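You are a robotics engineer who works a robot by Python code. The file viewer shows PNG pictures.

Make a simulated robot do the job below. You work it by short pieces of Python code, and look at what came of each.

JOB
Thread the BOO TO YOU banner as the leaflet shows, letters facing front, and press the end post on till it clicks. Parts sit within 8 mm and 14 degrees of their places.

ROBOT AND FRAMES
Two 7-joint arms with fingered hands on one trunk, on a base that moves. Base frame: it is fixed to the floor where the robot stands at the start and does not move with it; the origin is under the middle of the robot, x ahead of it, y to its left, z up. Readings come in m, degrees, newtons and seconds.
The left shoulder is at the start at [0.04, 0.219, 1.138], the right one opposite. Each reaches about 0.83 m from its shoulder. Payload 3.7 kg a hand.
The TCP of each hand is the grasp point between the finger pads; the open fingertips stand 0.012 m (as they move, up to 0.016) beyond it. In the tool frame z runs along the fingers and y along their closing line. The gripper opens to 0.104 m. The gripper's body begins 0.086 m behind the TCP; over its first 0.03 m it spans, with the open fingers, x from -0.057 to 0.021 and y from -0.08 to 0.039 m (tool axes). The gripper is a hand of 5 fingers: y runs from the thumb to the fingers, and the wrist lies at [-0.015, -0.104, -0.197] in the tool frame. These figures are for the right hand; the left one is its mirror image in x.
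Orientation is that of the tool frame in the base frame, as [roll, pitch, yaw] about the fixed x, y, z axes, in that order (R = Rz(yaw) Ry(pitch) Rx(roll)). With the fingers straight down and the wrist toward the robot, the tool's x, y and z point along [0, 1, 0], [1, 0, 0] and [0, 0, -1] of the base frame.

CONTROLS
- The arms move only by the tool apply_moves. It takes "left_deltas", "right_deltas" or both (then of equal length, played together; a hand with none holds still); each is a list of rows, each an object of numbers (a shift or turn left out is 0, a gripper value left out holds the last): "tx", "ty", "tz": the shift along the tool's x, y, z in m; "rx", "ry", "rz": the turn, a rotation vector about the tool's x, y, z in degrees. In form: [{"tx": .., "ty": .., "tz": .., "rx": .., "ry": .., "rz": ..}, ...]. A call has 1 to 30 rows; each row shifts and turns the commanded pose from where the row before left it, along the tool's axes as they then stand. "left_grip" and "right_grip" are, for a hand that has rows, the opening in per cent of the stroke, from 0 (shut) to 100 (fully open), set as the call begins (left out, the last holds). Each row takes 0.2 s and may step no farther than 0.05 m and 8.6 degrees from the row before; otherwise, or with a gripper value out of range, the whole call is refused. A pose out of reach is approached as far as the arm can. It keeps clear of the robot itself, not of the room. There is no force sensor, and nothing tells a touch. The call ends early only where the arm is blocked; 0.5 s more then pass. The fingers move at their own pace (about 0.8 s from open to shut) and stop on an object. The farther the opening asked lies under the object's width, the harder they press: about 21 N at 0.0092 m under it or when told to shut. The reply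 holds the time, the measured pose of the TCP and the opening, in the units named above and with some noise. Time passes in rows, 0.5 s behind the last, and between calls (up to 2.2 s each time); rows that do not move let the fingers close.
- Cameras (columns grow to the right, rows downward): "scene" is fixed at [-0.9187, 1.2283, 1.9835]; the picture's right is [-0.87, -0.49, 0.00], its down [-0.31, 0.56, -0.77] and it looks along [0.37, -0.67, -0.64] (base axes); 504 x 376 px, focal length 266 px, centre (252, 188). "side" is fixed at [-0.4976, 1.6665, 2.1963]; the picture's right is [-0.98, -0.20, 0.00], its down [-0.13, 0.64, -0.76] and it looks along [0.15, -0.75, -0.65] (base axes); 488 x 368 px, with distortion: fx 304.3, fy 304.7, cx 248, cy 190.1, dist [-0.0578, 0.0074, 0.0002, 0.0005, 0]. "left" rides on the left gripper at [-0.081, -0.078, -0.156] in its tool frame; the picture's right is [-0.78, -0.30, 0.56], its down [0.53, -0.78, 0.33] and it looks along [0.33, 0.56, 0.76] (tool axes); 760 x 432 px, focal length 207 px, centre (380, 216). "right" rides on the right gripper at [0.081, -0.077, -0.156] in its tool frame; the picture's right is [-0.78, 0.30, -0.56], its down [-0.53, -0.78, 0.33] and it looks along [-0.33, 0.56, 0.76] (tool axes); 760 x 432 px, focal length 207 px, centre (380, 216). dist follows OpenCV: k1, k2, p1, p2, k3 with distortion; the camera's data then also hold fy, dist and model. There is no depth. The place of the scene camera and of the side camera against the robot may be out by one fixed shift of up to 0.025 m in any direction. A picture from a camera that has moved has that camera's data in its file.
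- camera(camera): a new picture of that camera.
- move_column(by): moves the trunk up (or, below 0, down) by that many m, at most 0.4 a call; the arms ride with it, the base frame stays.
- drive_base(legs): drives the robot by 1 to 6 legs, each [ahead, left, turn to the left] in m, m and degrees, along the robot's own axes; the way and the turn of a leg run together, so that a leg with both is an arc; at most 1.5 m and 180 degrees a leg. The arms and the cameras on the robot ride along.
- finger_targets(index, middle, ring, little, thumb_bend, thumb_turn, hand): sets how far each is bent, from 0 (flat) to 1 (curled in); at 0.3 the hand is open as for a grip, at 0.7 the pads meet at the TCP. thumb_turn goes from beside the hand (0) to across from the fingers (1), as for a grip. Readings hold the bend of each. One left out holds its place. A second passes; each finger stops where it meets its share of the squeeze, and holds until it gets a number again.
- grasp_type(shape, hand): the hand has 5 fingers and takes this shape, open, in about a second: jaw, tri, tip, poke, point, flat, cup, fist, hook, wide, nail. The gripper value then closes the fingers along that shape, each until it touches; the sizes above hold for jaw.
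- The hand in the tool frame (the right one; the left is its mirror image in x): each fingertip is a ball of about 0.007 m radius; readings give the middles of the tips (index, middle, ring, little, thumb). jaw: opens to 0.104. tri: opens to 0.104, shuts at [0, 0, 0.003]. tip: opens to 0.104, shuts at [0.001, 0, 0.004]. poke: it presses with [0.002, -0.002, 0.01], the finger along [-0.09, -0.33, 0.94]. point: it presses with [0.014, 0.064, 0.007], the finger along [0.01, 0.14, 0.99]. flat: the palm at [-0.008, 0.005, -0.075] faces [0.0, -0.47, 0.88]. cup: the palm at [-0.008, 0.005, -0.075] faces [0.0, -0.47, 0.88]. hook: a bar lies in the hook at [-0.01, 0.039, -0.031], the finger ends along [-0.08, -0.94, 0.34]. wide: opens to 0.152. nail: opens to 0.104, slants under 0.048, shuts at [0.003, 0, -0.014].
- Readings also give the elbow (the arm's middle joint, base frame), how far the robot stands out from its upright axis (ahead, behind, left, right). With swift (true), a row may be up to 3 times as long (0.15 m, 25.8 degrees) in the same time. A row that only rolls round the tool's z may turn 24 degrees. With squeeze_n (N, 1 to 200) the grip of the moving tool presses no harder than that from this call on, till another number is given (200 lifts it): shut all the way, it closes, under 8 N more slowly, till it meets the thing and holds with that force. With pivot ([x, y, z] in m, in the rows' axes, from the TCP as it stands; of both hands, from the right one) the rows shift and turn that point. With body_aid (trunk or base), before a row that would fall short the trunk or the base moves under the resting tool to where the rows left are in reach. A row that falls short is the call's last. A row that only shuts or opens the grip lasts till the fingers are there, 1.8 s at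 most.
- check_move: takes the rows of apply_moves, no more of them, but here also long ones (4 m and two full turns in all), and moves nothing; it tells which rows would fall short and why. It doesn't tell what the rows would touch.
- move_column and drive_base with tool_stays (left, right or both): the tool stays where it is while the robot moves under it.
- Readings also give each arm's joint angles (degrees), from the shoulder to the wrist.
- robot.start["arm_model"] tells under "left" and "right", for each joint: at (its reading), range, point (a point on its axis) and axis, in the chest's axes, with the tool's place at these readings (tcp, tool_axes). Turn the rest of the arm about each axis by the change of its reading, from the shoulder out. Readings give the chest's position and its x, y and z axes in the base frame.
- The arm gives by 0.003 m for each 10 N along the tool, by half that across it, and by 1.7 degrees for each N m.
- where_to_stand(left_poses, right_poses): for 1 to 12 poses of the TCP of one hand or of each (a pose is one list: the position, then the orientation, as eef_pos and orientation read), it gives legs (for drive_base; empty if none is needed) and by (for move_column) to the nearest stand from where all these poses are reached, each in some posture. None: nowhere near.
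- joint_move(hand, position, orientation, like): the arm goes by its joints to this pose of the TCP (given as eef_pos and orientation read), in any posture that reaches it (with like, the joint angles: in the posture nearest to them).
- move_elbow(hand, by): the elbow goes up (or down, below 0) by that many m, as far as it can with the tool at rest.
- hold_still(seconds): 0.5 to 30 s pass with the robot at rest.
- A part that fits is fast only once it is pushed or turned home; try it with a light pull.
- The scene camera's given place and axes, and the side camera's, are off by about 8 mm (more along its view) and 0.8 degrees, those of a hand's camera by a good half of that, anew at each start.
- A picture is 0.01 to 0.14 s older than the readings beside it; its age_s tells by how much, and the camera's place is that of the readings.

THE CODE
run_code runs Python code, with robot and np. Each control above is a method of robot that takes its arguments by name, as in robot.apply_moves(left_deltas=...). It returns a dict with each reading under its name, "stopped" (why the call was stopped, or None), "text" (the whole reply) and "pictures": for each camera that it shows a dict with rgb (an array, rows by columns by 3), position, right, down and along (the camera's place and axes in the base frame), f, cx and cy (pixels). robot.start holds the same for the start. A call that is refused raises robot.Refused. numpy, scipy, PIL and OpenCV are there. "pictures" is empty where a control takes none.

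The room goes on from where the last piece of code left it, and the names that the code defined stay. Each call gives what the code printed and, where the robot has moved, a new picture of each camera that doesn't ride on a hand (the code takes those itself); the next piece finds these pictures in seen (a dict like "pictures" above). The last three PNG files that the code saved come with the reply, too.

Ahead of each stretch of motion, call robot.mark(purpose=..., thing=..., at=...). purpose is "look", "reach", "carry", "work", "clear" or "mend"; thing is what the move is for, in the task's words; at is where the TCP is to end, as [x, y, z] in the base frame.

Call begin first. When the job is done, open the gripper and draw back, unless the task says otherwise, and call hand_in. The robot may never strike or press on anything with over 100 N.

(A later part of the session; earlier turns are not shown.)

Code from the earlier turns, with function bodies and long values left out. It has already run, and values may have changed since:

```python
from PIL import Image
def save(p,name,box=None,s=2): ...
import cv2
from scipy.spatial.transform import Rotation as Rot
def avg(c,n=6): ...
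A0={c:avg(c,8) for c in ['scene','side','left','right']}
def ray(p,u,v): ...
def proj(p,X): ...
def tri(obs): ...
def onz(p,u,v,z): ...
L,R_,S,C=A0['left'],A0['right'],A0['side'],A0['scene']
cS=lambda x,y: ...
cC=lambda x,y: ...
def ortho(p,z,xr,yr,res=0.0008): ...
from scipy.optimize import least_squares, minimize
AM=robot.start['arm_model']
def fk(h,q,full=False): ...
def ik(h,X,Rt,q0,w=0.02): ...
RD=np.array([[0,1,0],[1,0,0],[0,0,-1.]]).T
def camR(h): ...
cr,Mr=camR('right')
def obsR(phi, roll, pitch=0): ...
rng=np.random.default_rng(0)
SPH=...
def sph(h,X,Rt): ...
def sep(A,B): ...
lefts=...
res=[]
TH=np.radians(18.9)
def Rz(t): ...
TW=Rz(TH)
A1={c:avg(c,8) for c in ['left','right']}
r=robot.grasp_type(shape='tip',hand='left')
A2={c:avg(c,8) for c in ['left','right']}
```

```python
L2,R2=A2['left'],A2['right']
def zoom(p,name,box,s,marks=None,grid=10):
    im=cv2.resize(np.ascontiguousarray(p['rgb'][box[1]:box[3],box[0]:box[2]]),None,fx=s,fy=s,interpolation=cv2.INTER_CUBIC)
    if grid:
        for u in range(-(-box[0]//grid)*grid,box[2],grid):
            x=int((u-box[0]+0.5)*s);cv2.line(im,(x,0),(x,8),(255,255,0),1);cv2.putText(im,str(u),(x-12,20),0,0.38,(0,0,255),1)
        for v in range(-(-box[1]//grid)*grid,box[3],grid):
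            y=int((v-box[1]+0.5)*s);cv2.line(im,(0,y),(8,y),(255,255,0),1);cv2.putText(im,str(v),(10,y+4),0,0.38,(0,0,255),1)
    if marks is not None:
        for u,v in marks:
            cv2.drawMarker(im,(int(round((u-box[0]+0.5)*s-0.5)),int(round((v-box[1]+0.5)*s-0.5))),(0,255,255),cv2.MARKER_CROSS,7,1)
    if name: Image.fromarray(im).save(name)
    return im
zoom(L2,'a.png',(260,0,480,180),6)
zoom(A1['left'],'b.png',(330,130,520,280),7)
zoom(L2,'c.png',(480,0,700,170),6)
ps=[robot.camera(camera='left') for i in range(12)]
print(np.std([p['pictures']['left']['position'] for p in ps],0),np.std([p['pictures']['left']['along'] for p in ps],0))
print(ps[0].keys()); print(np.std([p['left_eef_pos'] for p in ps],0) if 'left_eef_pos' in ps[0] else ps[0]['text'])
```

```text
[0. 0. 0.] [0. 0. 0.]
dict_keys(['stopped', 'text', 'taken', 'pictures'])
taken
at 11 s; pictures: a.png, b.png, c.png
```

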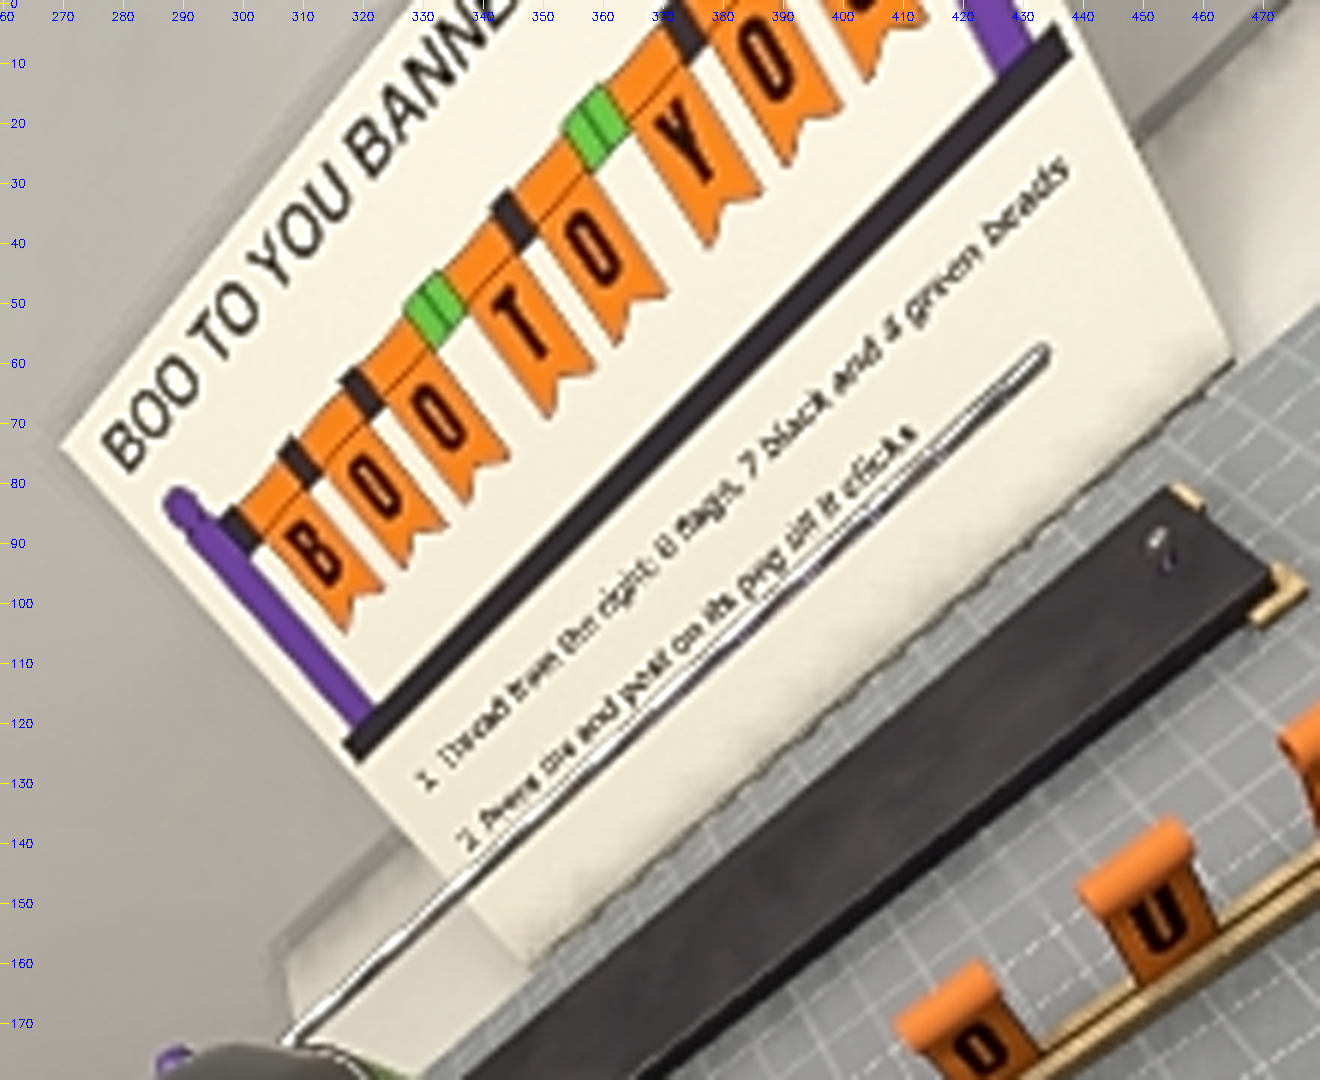

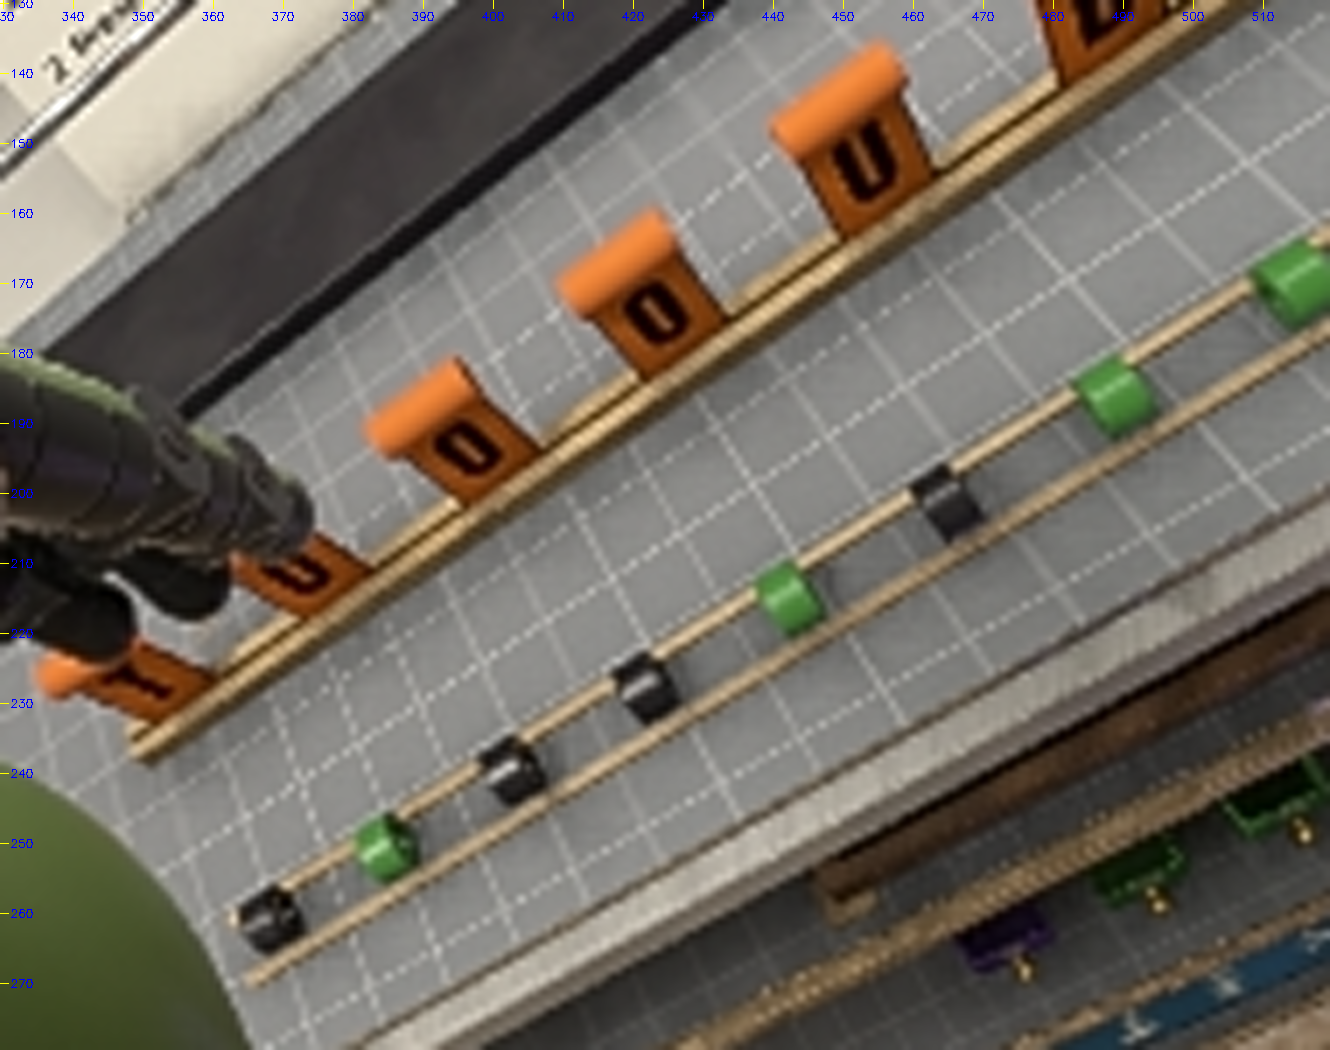

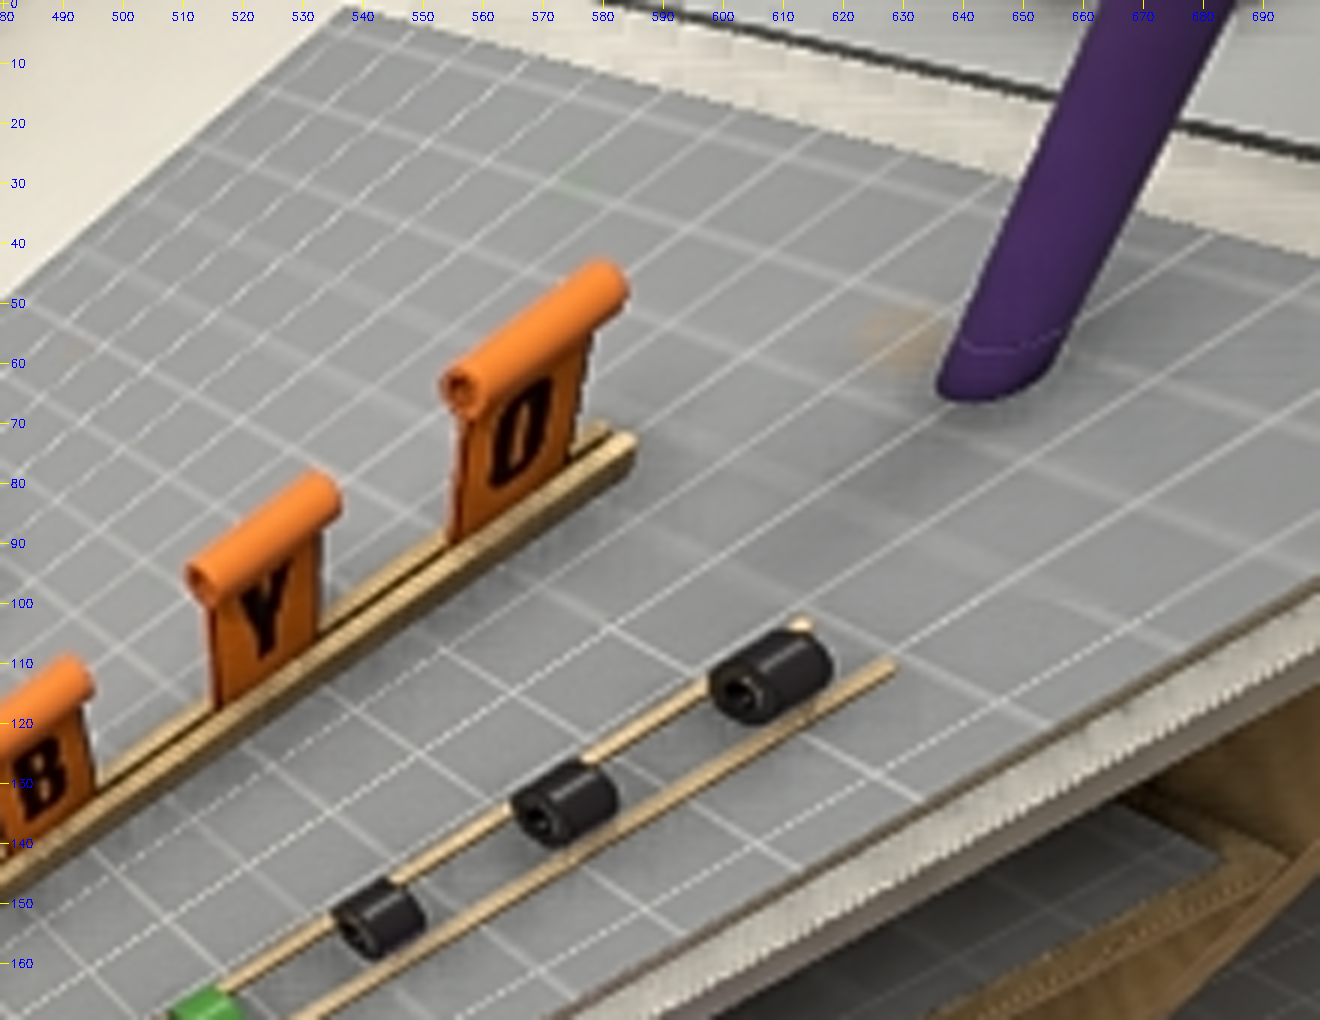

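```python
CAL={'left':np.zeros(6),'right':np.zeros(6)}
for A in (A0,A1,A2):
    for c in ('left','right'): A[c]['cam']=c
def TP(p,cal=None):
    """camera in the table frame, with mount correction"""
    d=(cal or CAL)[p['cam']]
    M=np.stack([p['right'],p['down'],p['along']],1);U,_,Vt=np.linalg.svd(M);M=U@Vt
    pos=np.array(p['position'])+M@d[:3];M=M@Rot.from_rotvec(d[3:6]).as_matrix()
    M=TW.T@M
    return dict(rgb=p['rgb'],position=TW.T@pos,right=M[:,0],down=M[:,1],along=M[:,2],f=p['f'],cx=p['cx']-0.5,cy=p['cy']-0.5,cam=p['cam'])
ims=[ortho(TP(p),0.885,(0.48,0.92),(-0.1,0.7),0.0006) for p in (L2,R2)]
Image.fromarray(np.vstack(ims)).save('a.png')
from scipy.ndimage import gaussian_filter,gaussian_filter1d,map_coordinates
from scipy.signal import find_peaks
for p in (L2,R2,L,R_):
    o=ortho(TP(p),0.885,(0.68,0.75),(0.0,0.4),0.0005).astype(float).mean(2)
    pr=np.median(o,0);pr=gaussian_filter1d(pr,2)-gaussian_filter1d(pr,10)
    print((0.4-find_peaks(pr,height=1.0,distance=30)[0]*0.0005).round(4))
    o=ortho(TP(p),0.885,(0.52,0.88),(0.04,0.14),0.0005).astype(float).mean(2)
    pr=np.median(o,1);pr=gaussian_filter1d(pr,2)-gaussian_filter1d(pr,10)
    print('   a',(0.88-find_peaks(pr,height=1.0,distance=30)[0]*0.0005).round(4))
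```

```text
[0.3965 0.3715 0.3465 0.322  0.298  0.274  0.249  0.2245 0.199  0.1755 0.15   0.1255 0.1005 0.0755 0.0515 0.0275 0.004 ]
   a [0.874  0.8495 0.825  0.8005 0.776  0.7515 0.727  0.707  0.6895 0.653  0.628  0.6035 0.574  0.5525 0.53  ]
[0.395  0.3705 0.3455 0.321  0.2965 0.272  0.247  0.2225 0.198  0.1735 0.149  0.1245 0.0995 0.075  0.0505 0.026  0.002 ]
   a [0.873  0.849  0.8245 0.8    0.7755 0.751  0.7265 0.702  0.6705 0.6485 0.628  0.6035 0.573  0.5515 0.53  ]
[0.383  0.3545 0.3335 0.3145 0.2955 0.2705 0.241  0.2245 0.1845 0.169  0.148  0.109  0.069  0.0335]
   a [0.872  0.8475 0.8225 0.798  0.7735 0.7485 0.718  0.6945 0.6785 0.6525 0.636  0.6005 0.5715 0.55   0.5265]
[0.3465 0.3185 0.2945 0.2705 0.246  0.2215 0.196  0.171  0.146  0.121  0.096  0.071  0.0465 0.022 ]
   a [0.8735 0.8495 0.8245 0.8    0.7755 0.75   0.7255 0.7005 0.676  0.6505 0.626  0.6015 0.572  0.5505 0.5275]
at 11 s; pictures: a.png
```

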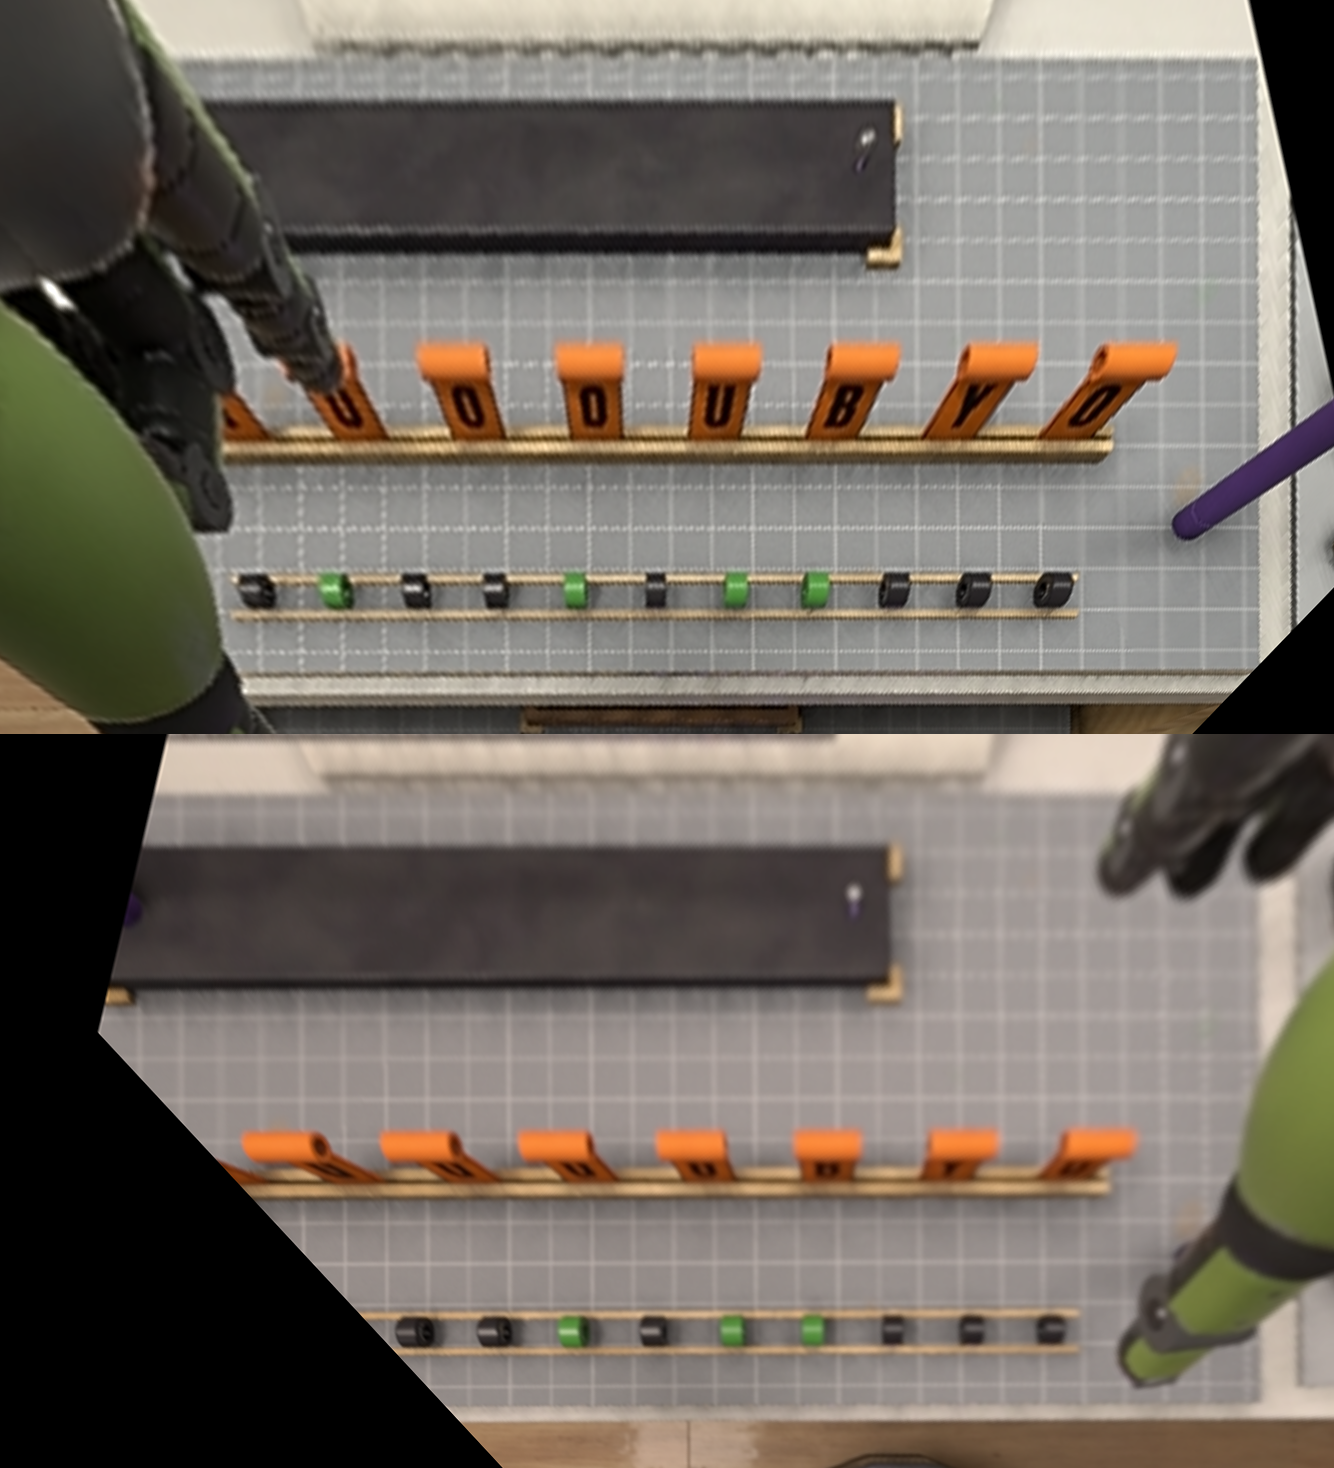

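```python
G=np.array([0.8005,0.1985,0.0,0.882,0.025])  # a0,b0,angle,z,spacing
def gridpt(G,i,j):
    c,s=np.cos(G[2]),np.sin(G[2]);x=np.asarray(i)*G[4];y=np.asarray(j)*G[4]
    return np.stack([G[0]+c*x-s*y,G[1]+s*x+c*y,np.full(np.shape(x),G[3])],-1)
def samp(img,uv):
    return map_coordinates(img,[uv[...,1],uv[...,0]],order=1,mode='constant',cval=-1)
def gridobs(q,G,win=0.22,minc=3):
    g=q['rgb'].astype(float);gray=g.mean(2);sat=(g.max(2)-g.min(2))
    out=[];off=np.linspace(-0.4,0.4,41);al=np.linspace(0.2,0.8,13)
    for kind in (0,1):
        for i in range(-11,4):
            for j in range(-10,18):
                I=i+(off[:,None]+0*al if kind==0 else al[None]+0*off[:,None]);J=j+(al[None]+0*off[:,None] if kind==0 else off[:,None]+0*al)
                X=gridpt(G,I,J)
                if ((X.reshape(-1,3)-q['position'])@q['along']).min()<0.03: continue
                uv=proj(q,X.reshape(-1,3)).reshape(41,13,2)
                if uv.min()<2 or uv[...,0].max()>757 or uv[...,1].max()>429: continue
                t=uv[20,-1]-uv[20,0];t/=np.linalg.norm(t);n=np.array([-t[1],t[0]])
                if abs((uv[-1,6]-uv[0,6])@n)<6: continue
                v=samp(gray,uv);s=samp(sat,uv)
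                if v.min()<85 or s.max()>30 or v.max()>215: continue
                pr=gaussian_filter1d(v.mean(1),1.2);pr=pr-np.linspace(pr[:4].mean(),pr[-4:].mean(),41)
                k=np.argmax(pr)
                if abs(off[k])>win or pr[k]<minc or pr.min()<-0.4*pr[k]: continue
                w=np.clip(pr-0.4*pr[k],0,None)*(abs(off-off[k])<0.2);o=(w*off).sum()/w.sum()
                ij=(i+o,j+0.5) if kind==0 else (i+0.5,j+o)
                out.append((kind,i,j,*proj(q,gridpt(G,*ij))[0]))
    return np.array(out)
def gridres(q,G,ob):
    k=ob[:,0];i=ob[:,1];j=ob[:,2]
    p0=proj(q,gridpt(G,i+0.3*k,j+0.3*(1-k)));p1=proj(q,gridpt(G,i+0.7*k,j+0.7*(1-k)))
    t=p1-p0;t/=np.linalg.norm(t,axis=1)[:,None];d=ob[:,3:5]-p0
    return d[:,0]*t[:,1]-d[:,1]*t[:,0]
def adj(q,d):
    M=np.stack([q['right'],q['down'],q['along']],1);o=dict(q);o['position']=q['position']+d[:3]
    M=Rot.from_rotvec(d[3:6]).as_matrix()@M;o['right'],o['down'],o['along']=M.T;return o
views=[L,R_,L2,R2]
G0=np.array([0.8005,0.1985,0,0.885,0.0246])
OBS=[]
for p in views:
    q=TP(p);ob=gridobs(q,G0)
    for it in range(2):
        s=least_squares(lambda d:gridres(adj(q,d),G,ob),np.zeros(6),loss='soft_l1',f_scale=0.2,x_scale=0.001)
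        ob=gridobs(adj(q,s.x),G,win=0.12)
    s=least_squares(lambda d:gridres(adj(q,d),G,ob),s.x,loss='soft_l1',f_scale=0.2,x_scale=0.001)
    OBS.append(ob);print(p['cam'],len(ob),s.x[:3]*1000,np.degrees(s.x[3:]),np.median(abs(s.fun)))
def gfit(views,OBS,x0):
    def f(x):
        cal={'left':x[:6],'right':x[6:12]};g=np.r_[x[12:16],0.025]
        return np.concatenate([gridres(TP(p,cal),g,ob) for p,ob in zip(views,OBS)]+[x[:3]/0.004*0.3,x[6:9]/0.004*0.3])
    return least_squares(f,x0,loss='soft_l1',f_scale=0.3,x_scale=0.001)
s=gfit(views,OBS,np.r_[np.zeros(12),G[:4]]);x=s.x
print(x[:3]*1000,np.degrees(x[3:6]),x[6:9]*1000,np.degrees(x[9:12]),x[12:],np.median(abs(s.fun)))
```

```text
left 133 [-5.2296  5.3701  2.2977] [-0.0693 -0.0679 -0.056 ] 0.10194499524091061
right 198 [-2.8657  2.4049  1.7863] [-0.1368  0.1066 -0.03  ] 0.07719630696593094
left 250 [-5.1679  3.7267  3.2285] [-0.2234  0.1464 -0.2161] 0.07849486888960477
right 339 [-3.7687  2.7392  3.7221] [-0.1823  0.0536 -0.2418] 0.050455483735995066
[-0.2205  2.9283 -3.1962] [-0.1338  0.2939  0.0711] [-0.5914  1.2334 -1.0297] [-0.2611  0.149  -0.092 ] [0.8018 0.1961 0.0018 0.8782] 0.13625001379821589
at 11 s; pictures: none, as the robot has not moved
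```

```python
def f2(x):
    cal={'left':x[:6],'right':x[6:12]};g=x[12:17]
    return np.concatenate([gridres(TP(p,cal),g,ob) for p,ob in zip(views,OBS)]+[x[:3]/0.004*0.3,x[6:9]/0.004*0.3])
print(least_squares(f2,np.r_[x,0.025],loss='soft_l1',f_scale=0.3,x_scale=0.001).x[12:]*1000)
CAL={'left':x[:6].copy(),'right':x[6:12].copy()}
o=TW@np.array([x[12],x[13],0]);TH=TH+x[14];TW=Rz(TH);o=TW.T@o
G=np.array([o[0],o[1],0,x[15],0.025]);print(G,np.degrees(TH))
def reg(p,verbose=True,sp=0.002,sr=0.004):
    q=TP(p);d=np.zeros(6)
    for it in range(2):
        ob=gridobs(adj(q,d),G,win=0.2 if it==0 else 0.12)
        if len(ob)<8:
            print('few grid',len(ob));return q
        s=least_squares(lambda d:np.r_[gridres(adj(q,d),G,ob)/0.15,d[:3]/sp,d[3:]/sr],d,loss='soft_l1',f_scale=1.5,x_scale=0.001);d=s.x
    if verbose: print('reg',p['cam'],len(ob),(d[:3]*1000).round(1),np.degrees(d[3:]).round(2),round(np.median(abs(s.fun[:-6]))*0.15,3))
    o=adj(q,d);o['d']=d;o['ob']=ob;return o
V=[reg(p) for p in views];VL0,VR0,VL2,VR2=V
print('tip',tri([(VL0,319.0,145.5),(VL2,433.8,58.0),(VR2,342,139.8)]))
print('peg top',tri([(VL0,344.3,159.2),(VL2,452.5,89.3),(VR2,329.3,170.3),(VR0,191.2,35)]))
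print('b0',tri([(VL0,430.5,164.5),(VL2,608,112),(VR2,324,309),(VR0,223.5,177)]))
print('b7',tri([(VL2,421.2,227.3),(VR2,82,205.3)]))
print('f0',tri([(VL0,396.5,133.5),(VL2,568.5,56),(VR2,356.5,259.2),(VR0,245,117)]))
print('f4',tri([(VL2,417.3,166.5),(VR2,189.5,163.5)]))
print('post top',tri([(VL0,422.5,83.5),(VR0,303.3,135.8)]))
zoom(VR2,'a.png',(130,0,370,200),6)
```

```text
[811.1782 192.0428   1.4014 874.1902  25.2527]
[0.8021 0.1947 0.     0.8782 0.025 ] 19.002507078746323
reg left 132 [ 0.2  0.5 -2.4] [-0.06 -0.28  0.1 ] 0.101
reg right 197 [ 0.3 -1.4 -2.1] [ 0.04 -0.12  0.19] 0.078
reg left 250 [-0.1 -0.1 -2.1] [-0.08 -0.14 -0.03] 0.079
reg right 339 [-0.8 -0.3 -0.1] [ 0.06 -0.1  -0.01] 0.05
tip (array([0.8076, 0.1983, 0.9929]), [1.2, 1.1, 0.9])
peg top (array([0.8029, 0.185 , 0.9077]), [0.1, 0.4, 0.8, 0.7])
b0 (array([0.5591, 0.0681, 0.8888]), [1.1, 0.0, 0.5, 0.8])
b7 (array([0.5595, 0.3988, 0.8899]), [0.3, 0.3])
f0 (array([0.6467, 0.064 , 0.9436]), [3.6, 0.1, 4.0, 0.9])
f4 (array([0.6472, 0.3387, 0.9455]), [0.4, 0.4])
post top (array([ 0.6017, -0.0198,  1.009 ]), [0.5, 0.5])
at 11 s; pictures: a.png
```

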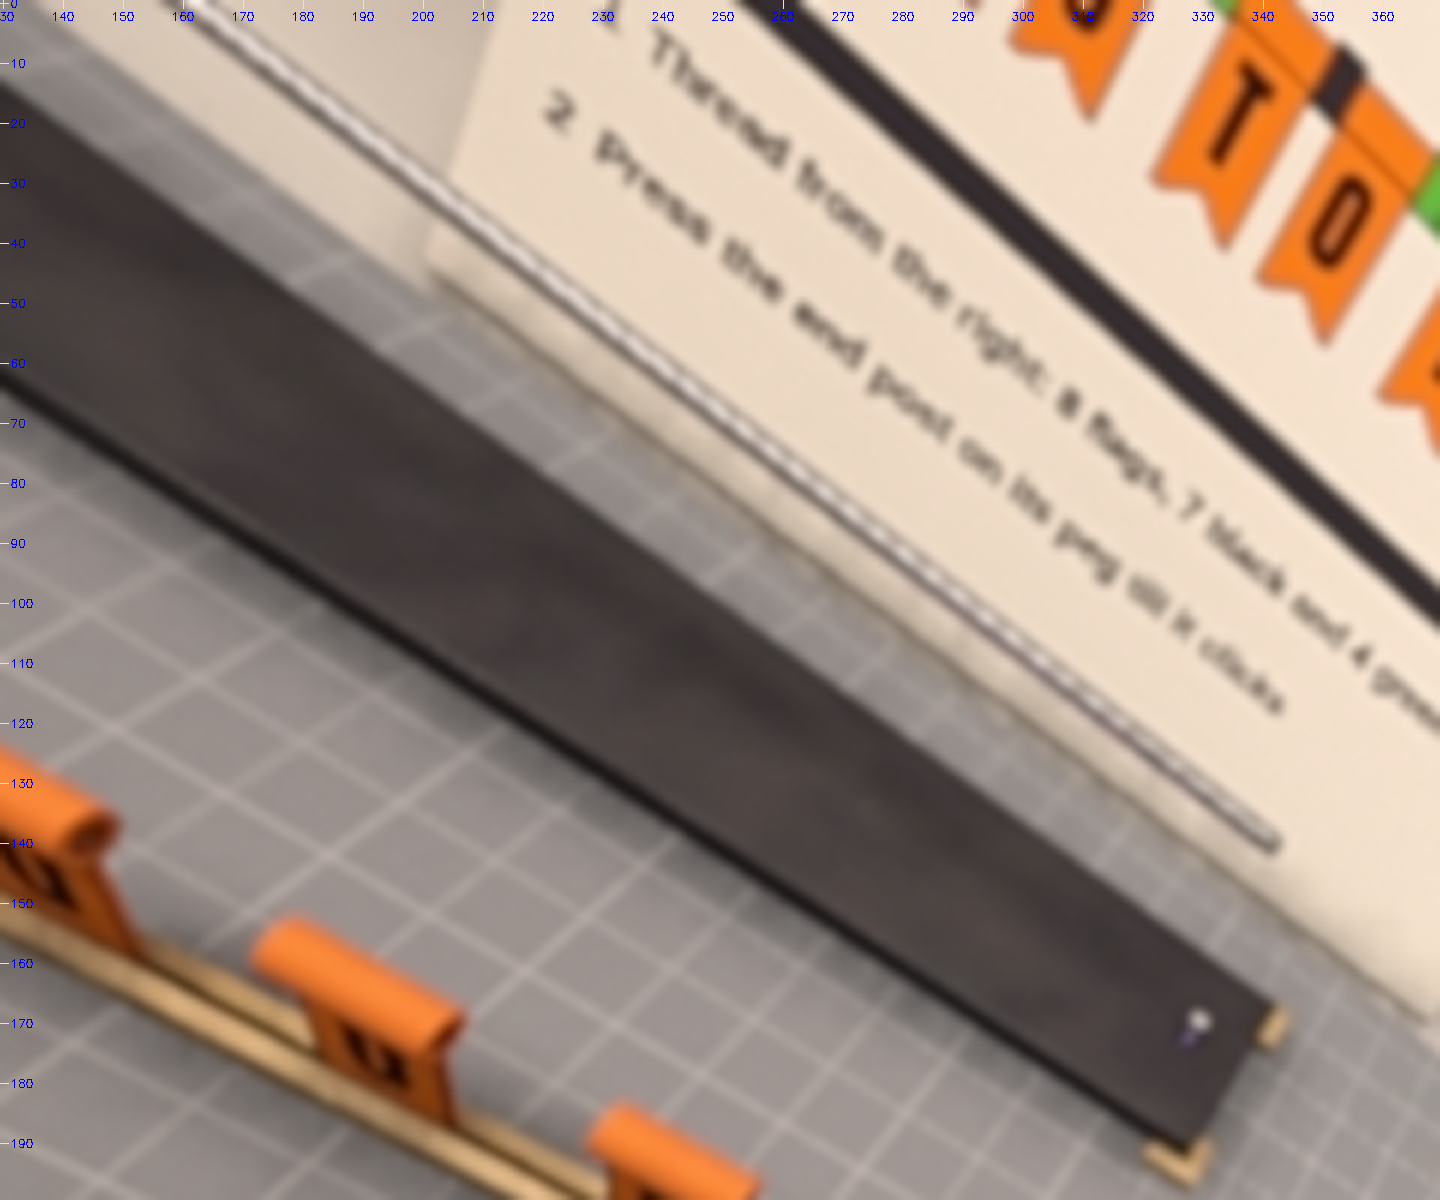

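```python
def chan(rgb,kind):
    g=rgb.astype(float)
    if kind=='o': return g[...,0]-g[...,2]
    if kind=='g': return 2*g[...,1]-g[...,0]-g[...,2]
    if kind=='k': return -g.mean(2)
    if kind=='p': return (g[...,0]+g[...,2]-2*g[...,1])-0.5*g.mean(2)
def axis_of(yaw,pit): return np.array([-np.sin(yaw)*np.cos(pit),np.cos(yaw)*np.cos(pit),np.sin(pit)])
def circ(c,ax,r,n=48):
    e1=np.cross(ax,[0,0,1.]) if abs(ax[2])<0.9 else np.cross(ax,[0,1.,0]);e1/=np.linalg.norm(e1);e2=np.cross(ax,e1);t=np.linspace(0,2*np.pi,n,endpoint=False)
    return c+r*(np.cos(t)[:,None]*e1+np.sin(t)[:,None]*e2)
def cylpts(c,ax,r,l): return np.vstack([circ(c+ax*l/2,ax,r),circ(c-ax*l/2,ax,r)])
def hull(q,c,ax,r,l):
    uv=proj(q,cylpts(c,ax,r,l));h=cv2.convexHull(uv.astype(np.float32),returnPoints=False)[:,0];return uv[h]
def sdist(H,P):
    E=np.roll(H,-1,0)-H;ln=np.linalg.norm(E,axis=1);ok=ln>1e-6;N=np.stack([E[:,1],-E[:,0]],1)[ok]/ln[ok,None]
    if ((H[ok]-H.mean(0))*N).sum()<0:N=-N
    return ((P[:,None]-H[ok][None])*N[None]).sum(2).max(1)
def edges(q,H,kind,rng=2.5,ming=8,step=1.0):
    ch=chan(q['rgb'],kind);Hc=np.vstack([H,H[:1]]);sl=np.r_[0,np.cumsum(np.linalg.norm(np.diff(Hc,axis=0),axis=1))]
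    s=np.arange(0,sl[-1],step);f=lambda s:np.stack([np.interp(s%sl[-1],sl,Hc[:,0]),np.interp(s%sl[-1],sl,Hc[:,1])],1)
    P=f(s);T=f(s+0.5)-f(s-0.5);T/=np.linalg.norm(T,axis=1)[:,None];N=np.stack([T[:,1],-T[:,0]],1)
    if ((P-H.mean(0))*N).sum()<0:N=-N
    t=np.arange(-rng-1,rng+1.01,0.1);uv=P[:,None]+t[None,:,None]*N[:,None]
    pr=map_coordinates(ch,[uv[...,1],uv[...,0]],order=1,mode='nearest');g=-gaussian_filter1d(pr,5,axis=1,order=1,mode='nearest')*10
    k=np.argmax(g[:,10:-10],1)+10;ok=(g[np.arange(len(k)),k]>ming)&(k>10)&(k<len(t)-11)
    return (P+t[k][:,None]*N)[ok]
def fitcyl(qs,c,r,l,kind,free_size=True,free_dir=False,prior=None,its=3,yp=(0,0)):
    x=np.r_[c,r,l,yp];x00=x.copy()
    sg=np.r_[[0.005]*3 if prior is None else prior,[0.003 if free_size else 1e-5]*2,[0.15 if free_dir else 1e-4]*2]
    for it in range(its):
        Es=[edges(q,hull(q,x[:3],axis_of(*x[5:]),x[3],x[4]),kind,rng=3.5 if it==0 else 1.8) for q in qs]
        s=least_squares(lambda x:np.concatenate([sdist(hull(q,x[:3],axis_of(*x[5:]),x[3],x[4]),E)/0.4 for q,E in zip(qs,Es)]+[(x-x00)/sg]),x,loss='cauchy',x_scale=np.minimum(sg,[.001]*5+[.05]*2),diff_step=None);x=s.x
    return x,np.median(abs(s.fun))*0.4
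BC='kkkggkgkkgk'
beads=[]
for i,k in enumerate(BC):
    c=np.array([0.5593,0.0681+i*0.04724,0.8885]);qs=[VL2]+([VR2] if i<=8 else [])+([VR0] if i<=4 else [])+([VL0] if i<=5 else [])
    xx,e=fitcyl(qs,c,0.009,0.012,k,prior=[0.003,0.005,0.001]);beads.append(xx);print(i,k,(xx[:5]*1000).round(1),round(e,2))
flags=[]
for i,k in enumerate('OYBUOOOT'):
    c=np.array([0.647,0.064+i*0.0687,0.945]);qs=([VL2] if i<6 else [])+([VR2] if i<=6 else [])+([VR0] if i<=3 else [])+([VL0] if i<=1 else [])
    if not qs: continue
    xx,e=fitcyl(qs,c,0.0065,0.034,'o',prior=[0.003,0.005,0.002]);flags.append(xx);print(i,k,(xx[:5]*1000).round(1),round(e,2))
def outl(q,c,ax,r,l): return proj(q,cylpts(c,ax,r,l))[::3]
zoom(VR0,'a.png',(0,0,250,190),6,np.vstack([outl(VR0,b[:3],axis_of(0,0),b[3],b[4]) for b in beads[:5]+flags[:4]]))
zoom(VR0,'b.png',(0,5,100,140),10)
```

```text
0 k [559.2  68.2 887.8   9.3  11.4] 0.2
1 k [559.3 115.4 887.4   9.2  11.5] 0.2
2 k [559.2 162.7 887.4   9.3  11.3] 0.19
3 g [559.7 210.  888.2   8.5  11.8] 0.18
4 g [559.7 257.5 887.8   8.7  11.5] 0.21
5 k [559.3 304.6 887.3   9.1  11.7] 0.18
6 g [559.5 351.9 888.2   8.7  11.8] 0.2
7 k [559.4 399.2 887.3   9.1  11.7] 0.1
8 k [559.4 446.6 887.1   9.2  11.8] 0.1
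9 g [559.8 496.1 888.6   8.4   6.8] 0.1
10 k [558.7 540.2 888.5   9.3  11.5] 0.08
0 O [647.7  63.6 943.3   6.2  32.3] 0.19
1 Y [647.9 132.5 943.1   6.2  32.2] 0.2
2 B [648.3 201.2 942.    6.5  32.8] 0.13
3 U [648.5 270.1 941.6   6.5  33.5] 0.11
4 O [647.7 339.4 943.    6.7  31.5] 0.15
5 O [648.2 408.  941.5   6.8  33.4] 0.09
6 O [646.8 474.1 944.7   6.9  33. ] 0.09
at 11 s; pictures: a.png, b.png
```

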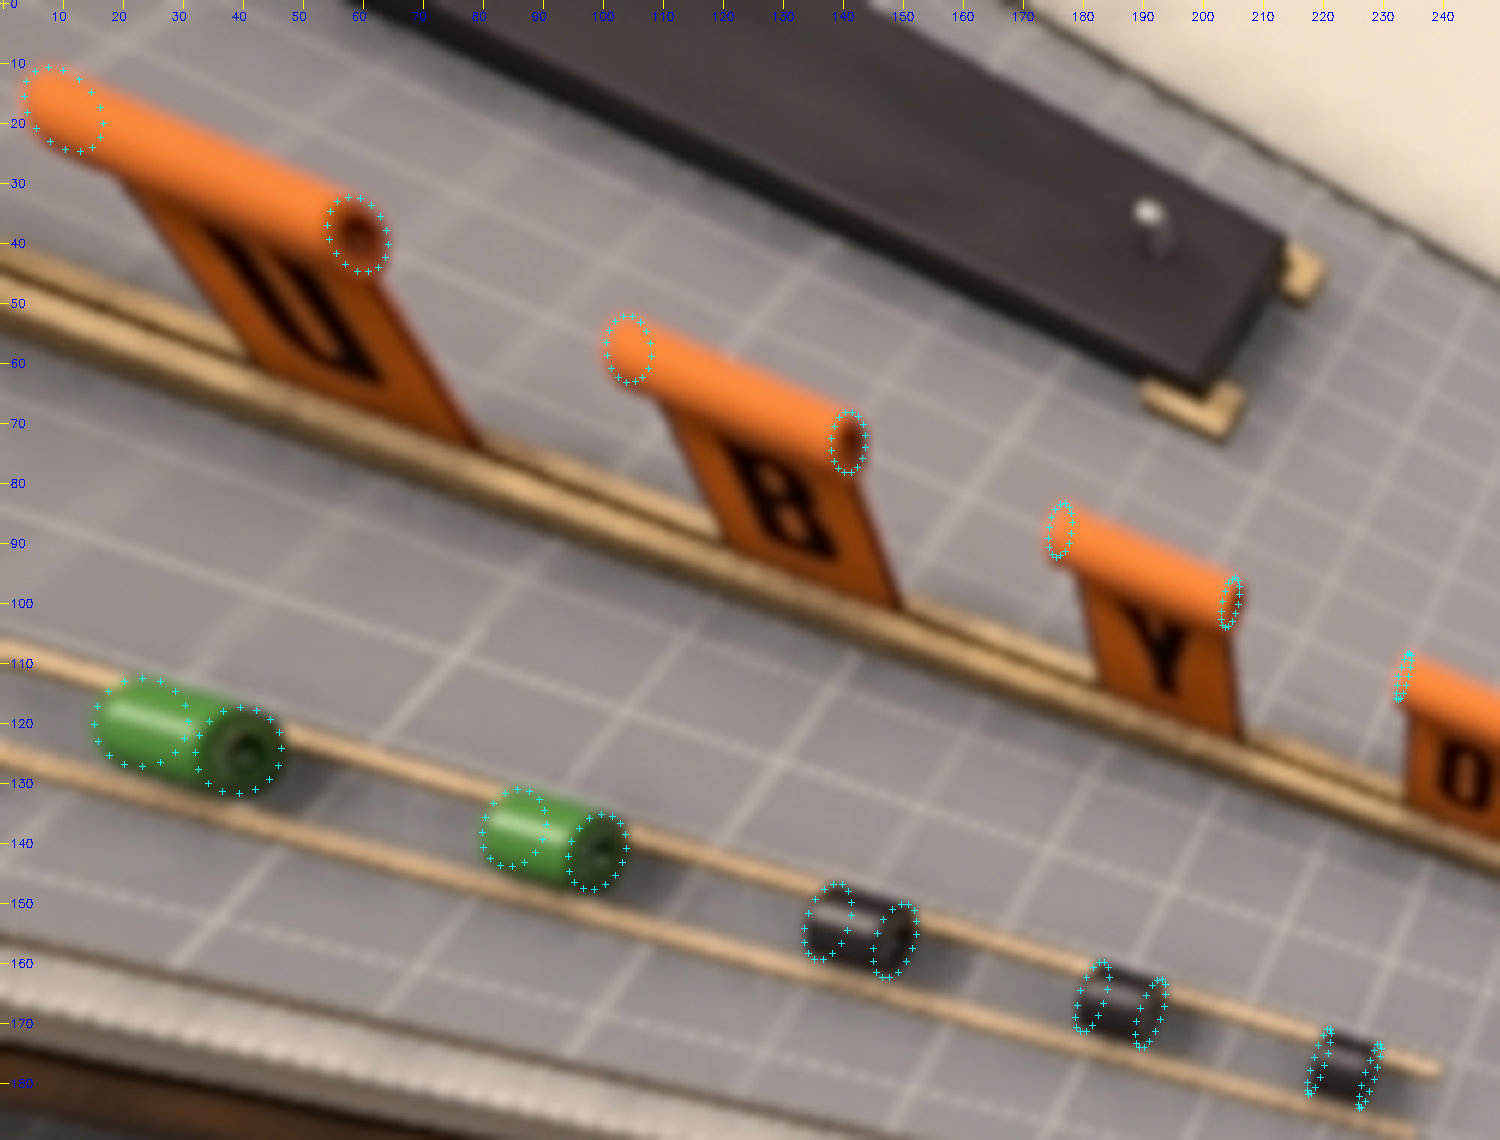

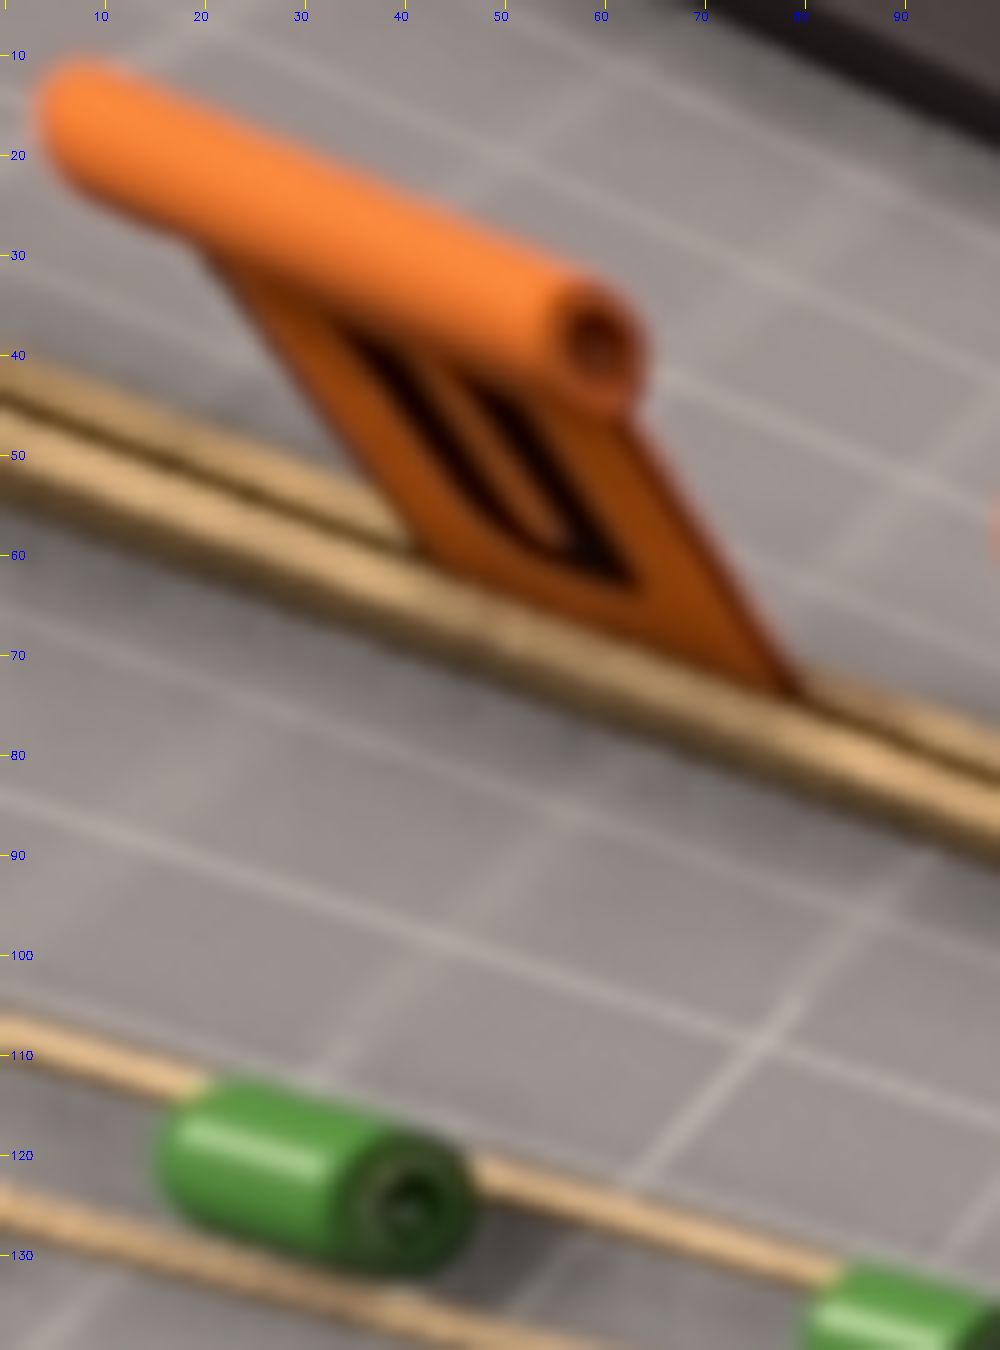

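```python
def strip(q,a,z,b0,b1,w=0.012,res=0.0002):
    # image strip around the line (a,*,z), across direction perpendicular to the line of sight
    bs=np.arange(b1,b0,-res*2);d=np.array([a-q['position'][0],0,z-q['position'][2]]);d/=np.linalg.norm(d);n=np.array([-d[2],0,d[0]])
    t=np.arange(w,-w,-res);X=np.stack([np.full_like(bs,a),bs,np.full_like(bs,z)],1)[None]+t[:,None,None]*n
    uv=proj(q,X.reshape(-1,3)).astype(np.float32).reshape(len(t),len(bs),2)
    return cv2.remap(q['rgb'],uv[...,0],uv[...,1],cv2.INTER_CUBIC),n,t
ims=[]
for q in (VL2,VR2,VL0):
    im,n,t=strip(q,0.803,0.995,0.17,0.63);print(n);im=im.copy();im[60,::10]=(255,0,0)
    for b in np.arange(0.18,0.63,0.02): im[:8,int((0.63-b)/0.0004)]=(0,0,255)
    ims.append(im)
Image.fromarray(np.vstack(ims)).resize((1725,540)).save('a.png')
for q in (VL2,VR2):
    for b0,b1 in [(0.205,0.235),(0.47,0.5)]:
        im,n,t=strip(q,0.803,0.995,b0,b1);print(q['cam'],b0,dict(zip((t[20:100:4]*1000).round(1).tolist(),im.mean((1,2))[20:100:4].round().astype(int).tolist())))
```

```text
[0.5259 0.     0.8506]
[0.6917 0.     0.7222]
[0.4441 0.     0.896 ]
left 0.205 {8.0: 234, 7.2: 239, 6.4: 246, 5.6: 241, 4.8: 204, 4.0: 151, 3.2: 143, 2.4: 185, 1.6: 198, 0.8: 149, -0.0: 90, -0.8: 65, -1.6: 74, -2.4: 116, -3.2: 183, -4.0: 235, -4.8: 248, -5.6: 243, -6.4: 235, -7.2: 232}
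left 0.47 {8.0: 194, 7.2: 195, 6.4: 195, 5.6: 188, 4.8: 175, 4.0: 177, 3.2: 205, 2.4: 234, 1.6: 224, 0.8: 176, -0.0: 122, -0.8: 86, -1.6: 76, -2.4: 94, -3.2: 134, -4.0: 179, -4.8: 207, -5.6: 215, -6.4: 211, -7.2: 205}
right 0.205 {8.0: 222, 7.2: 219, 6.4: 211, 5.6: 198, 4.8: 185, 4.0: 177, 3.2: 177, 2.4: 176, 1.6: 167, 0.8: 150, -0.0: 133, -0.8: 128, -1.6: 140, -2.4: 160, -3.2: 179, -4.0: 191, -4.8: 196, -5.6: 196, -6.4: 194, -7.2: 191}
right 0.47 {8.0: 26, 7.2: 32, 6.4: 37, 5.6: 39, 4.8: 42, 4.0: 49, 3.2: 60, 2.4: 70, 1.6: 71, 0.8: 65, -0.0: 56, -0.8: 53, -1.6: 62, -2.4: 80, -3.2: 97, -4.0: 110, -4.8: 117, -5.6: 122, -6.4: 128, -7.2: 133}
at 11 s; pictures: a.png
```

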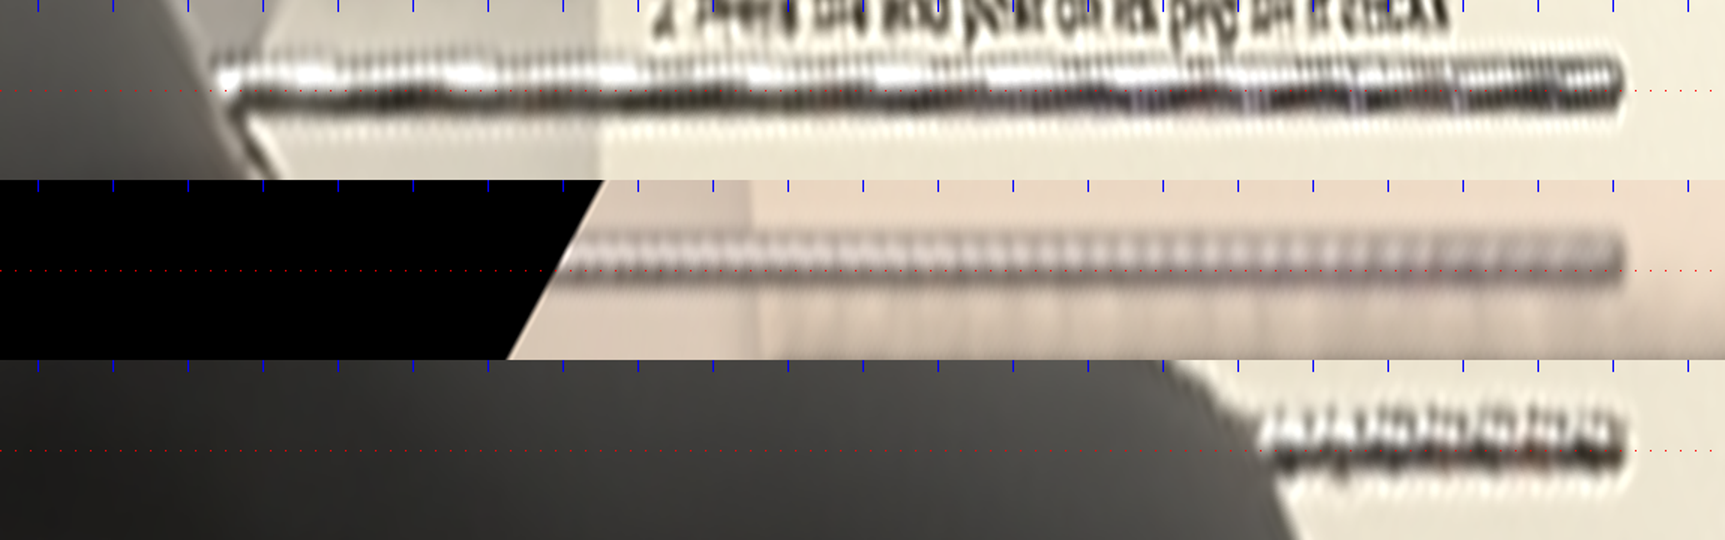

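```python
def pose(r,h):
    return TW.T@np.array(r[h+'_eef_pos']),TW.T@Rot.from_euler('xyz',r[h+'_orientation'],degrees=True).as_matrix()
def ballout(q,c,r,n=24):
    d=c-q['position'];d/=np.linalg.norm(d);return proj(q,circ(c,d,r,n))
st=robot.start
ims=[]
for h,p in (('left',L),('right',R_)):
    X,Rt=pose(st,h);tips=np.array(st[h+'_fingertips'])@Rt.T+X
    q=TP(p,{'left':np.zeros(6),'right':np.zeros(6)})
    print(h,Rt.T@(q['position']-X),[ (Rt.T@q[k]).round(4) for k in ('right','down','along')])
    q=TP(p)
    m=np.vstack([ballout(q,tips[i],0.007) for i in (0,1,4)])
    if h=='left': a=zoom(p,None,(330,175,390,230),10,m);b=zoom(p,None,(370,295,430,350),10,m)
    else: a=zoom(p,None,(370,175,430,230),10,m);b=zoom(p,None,(330,295,390,350),10,m)
    ims.append(np.hstack([a,b]))
Image.fromarray(np.vstack(ims)).save('a.png')
gl=L['rgb'].mean(2);gr=R_['rgb'][:,::-1].mean(2)
Image.fromarray(np.stack([gl,gr,gr],2).astype(np.uint8)[150:432,0:450]).resize((1575,987),Image.BICUBIC).save('b.png')
```

```text
left [-0.0803 -0.0788 -0.1563] [array([-0.7757, -0.2964,  0.5572]), array([ 0.5369, -0.774 ,  0.3357]), array([0.3318, 0.5596, 0.7595])]
right [ 0.0806 -0.0771 -0.155 ] [array([-0.7779,  0.2925, -0.5562]), array([-0.5314, -0.7786,  0.3338]), array([-0.3354,  0.5552,  0.7611])]
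at 11 s; pictures: a.png, b.png
```

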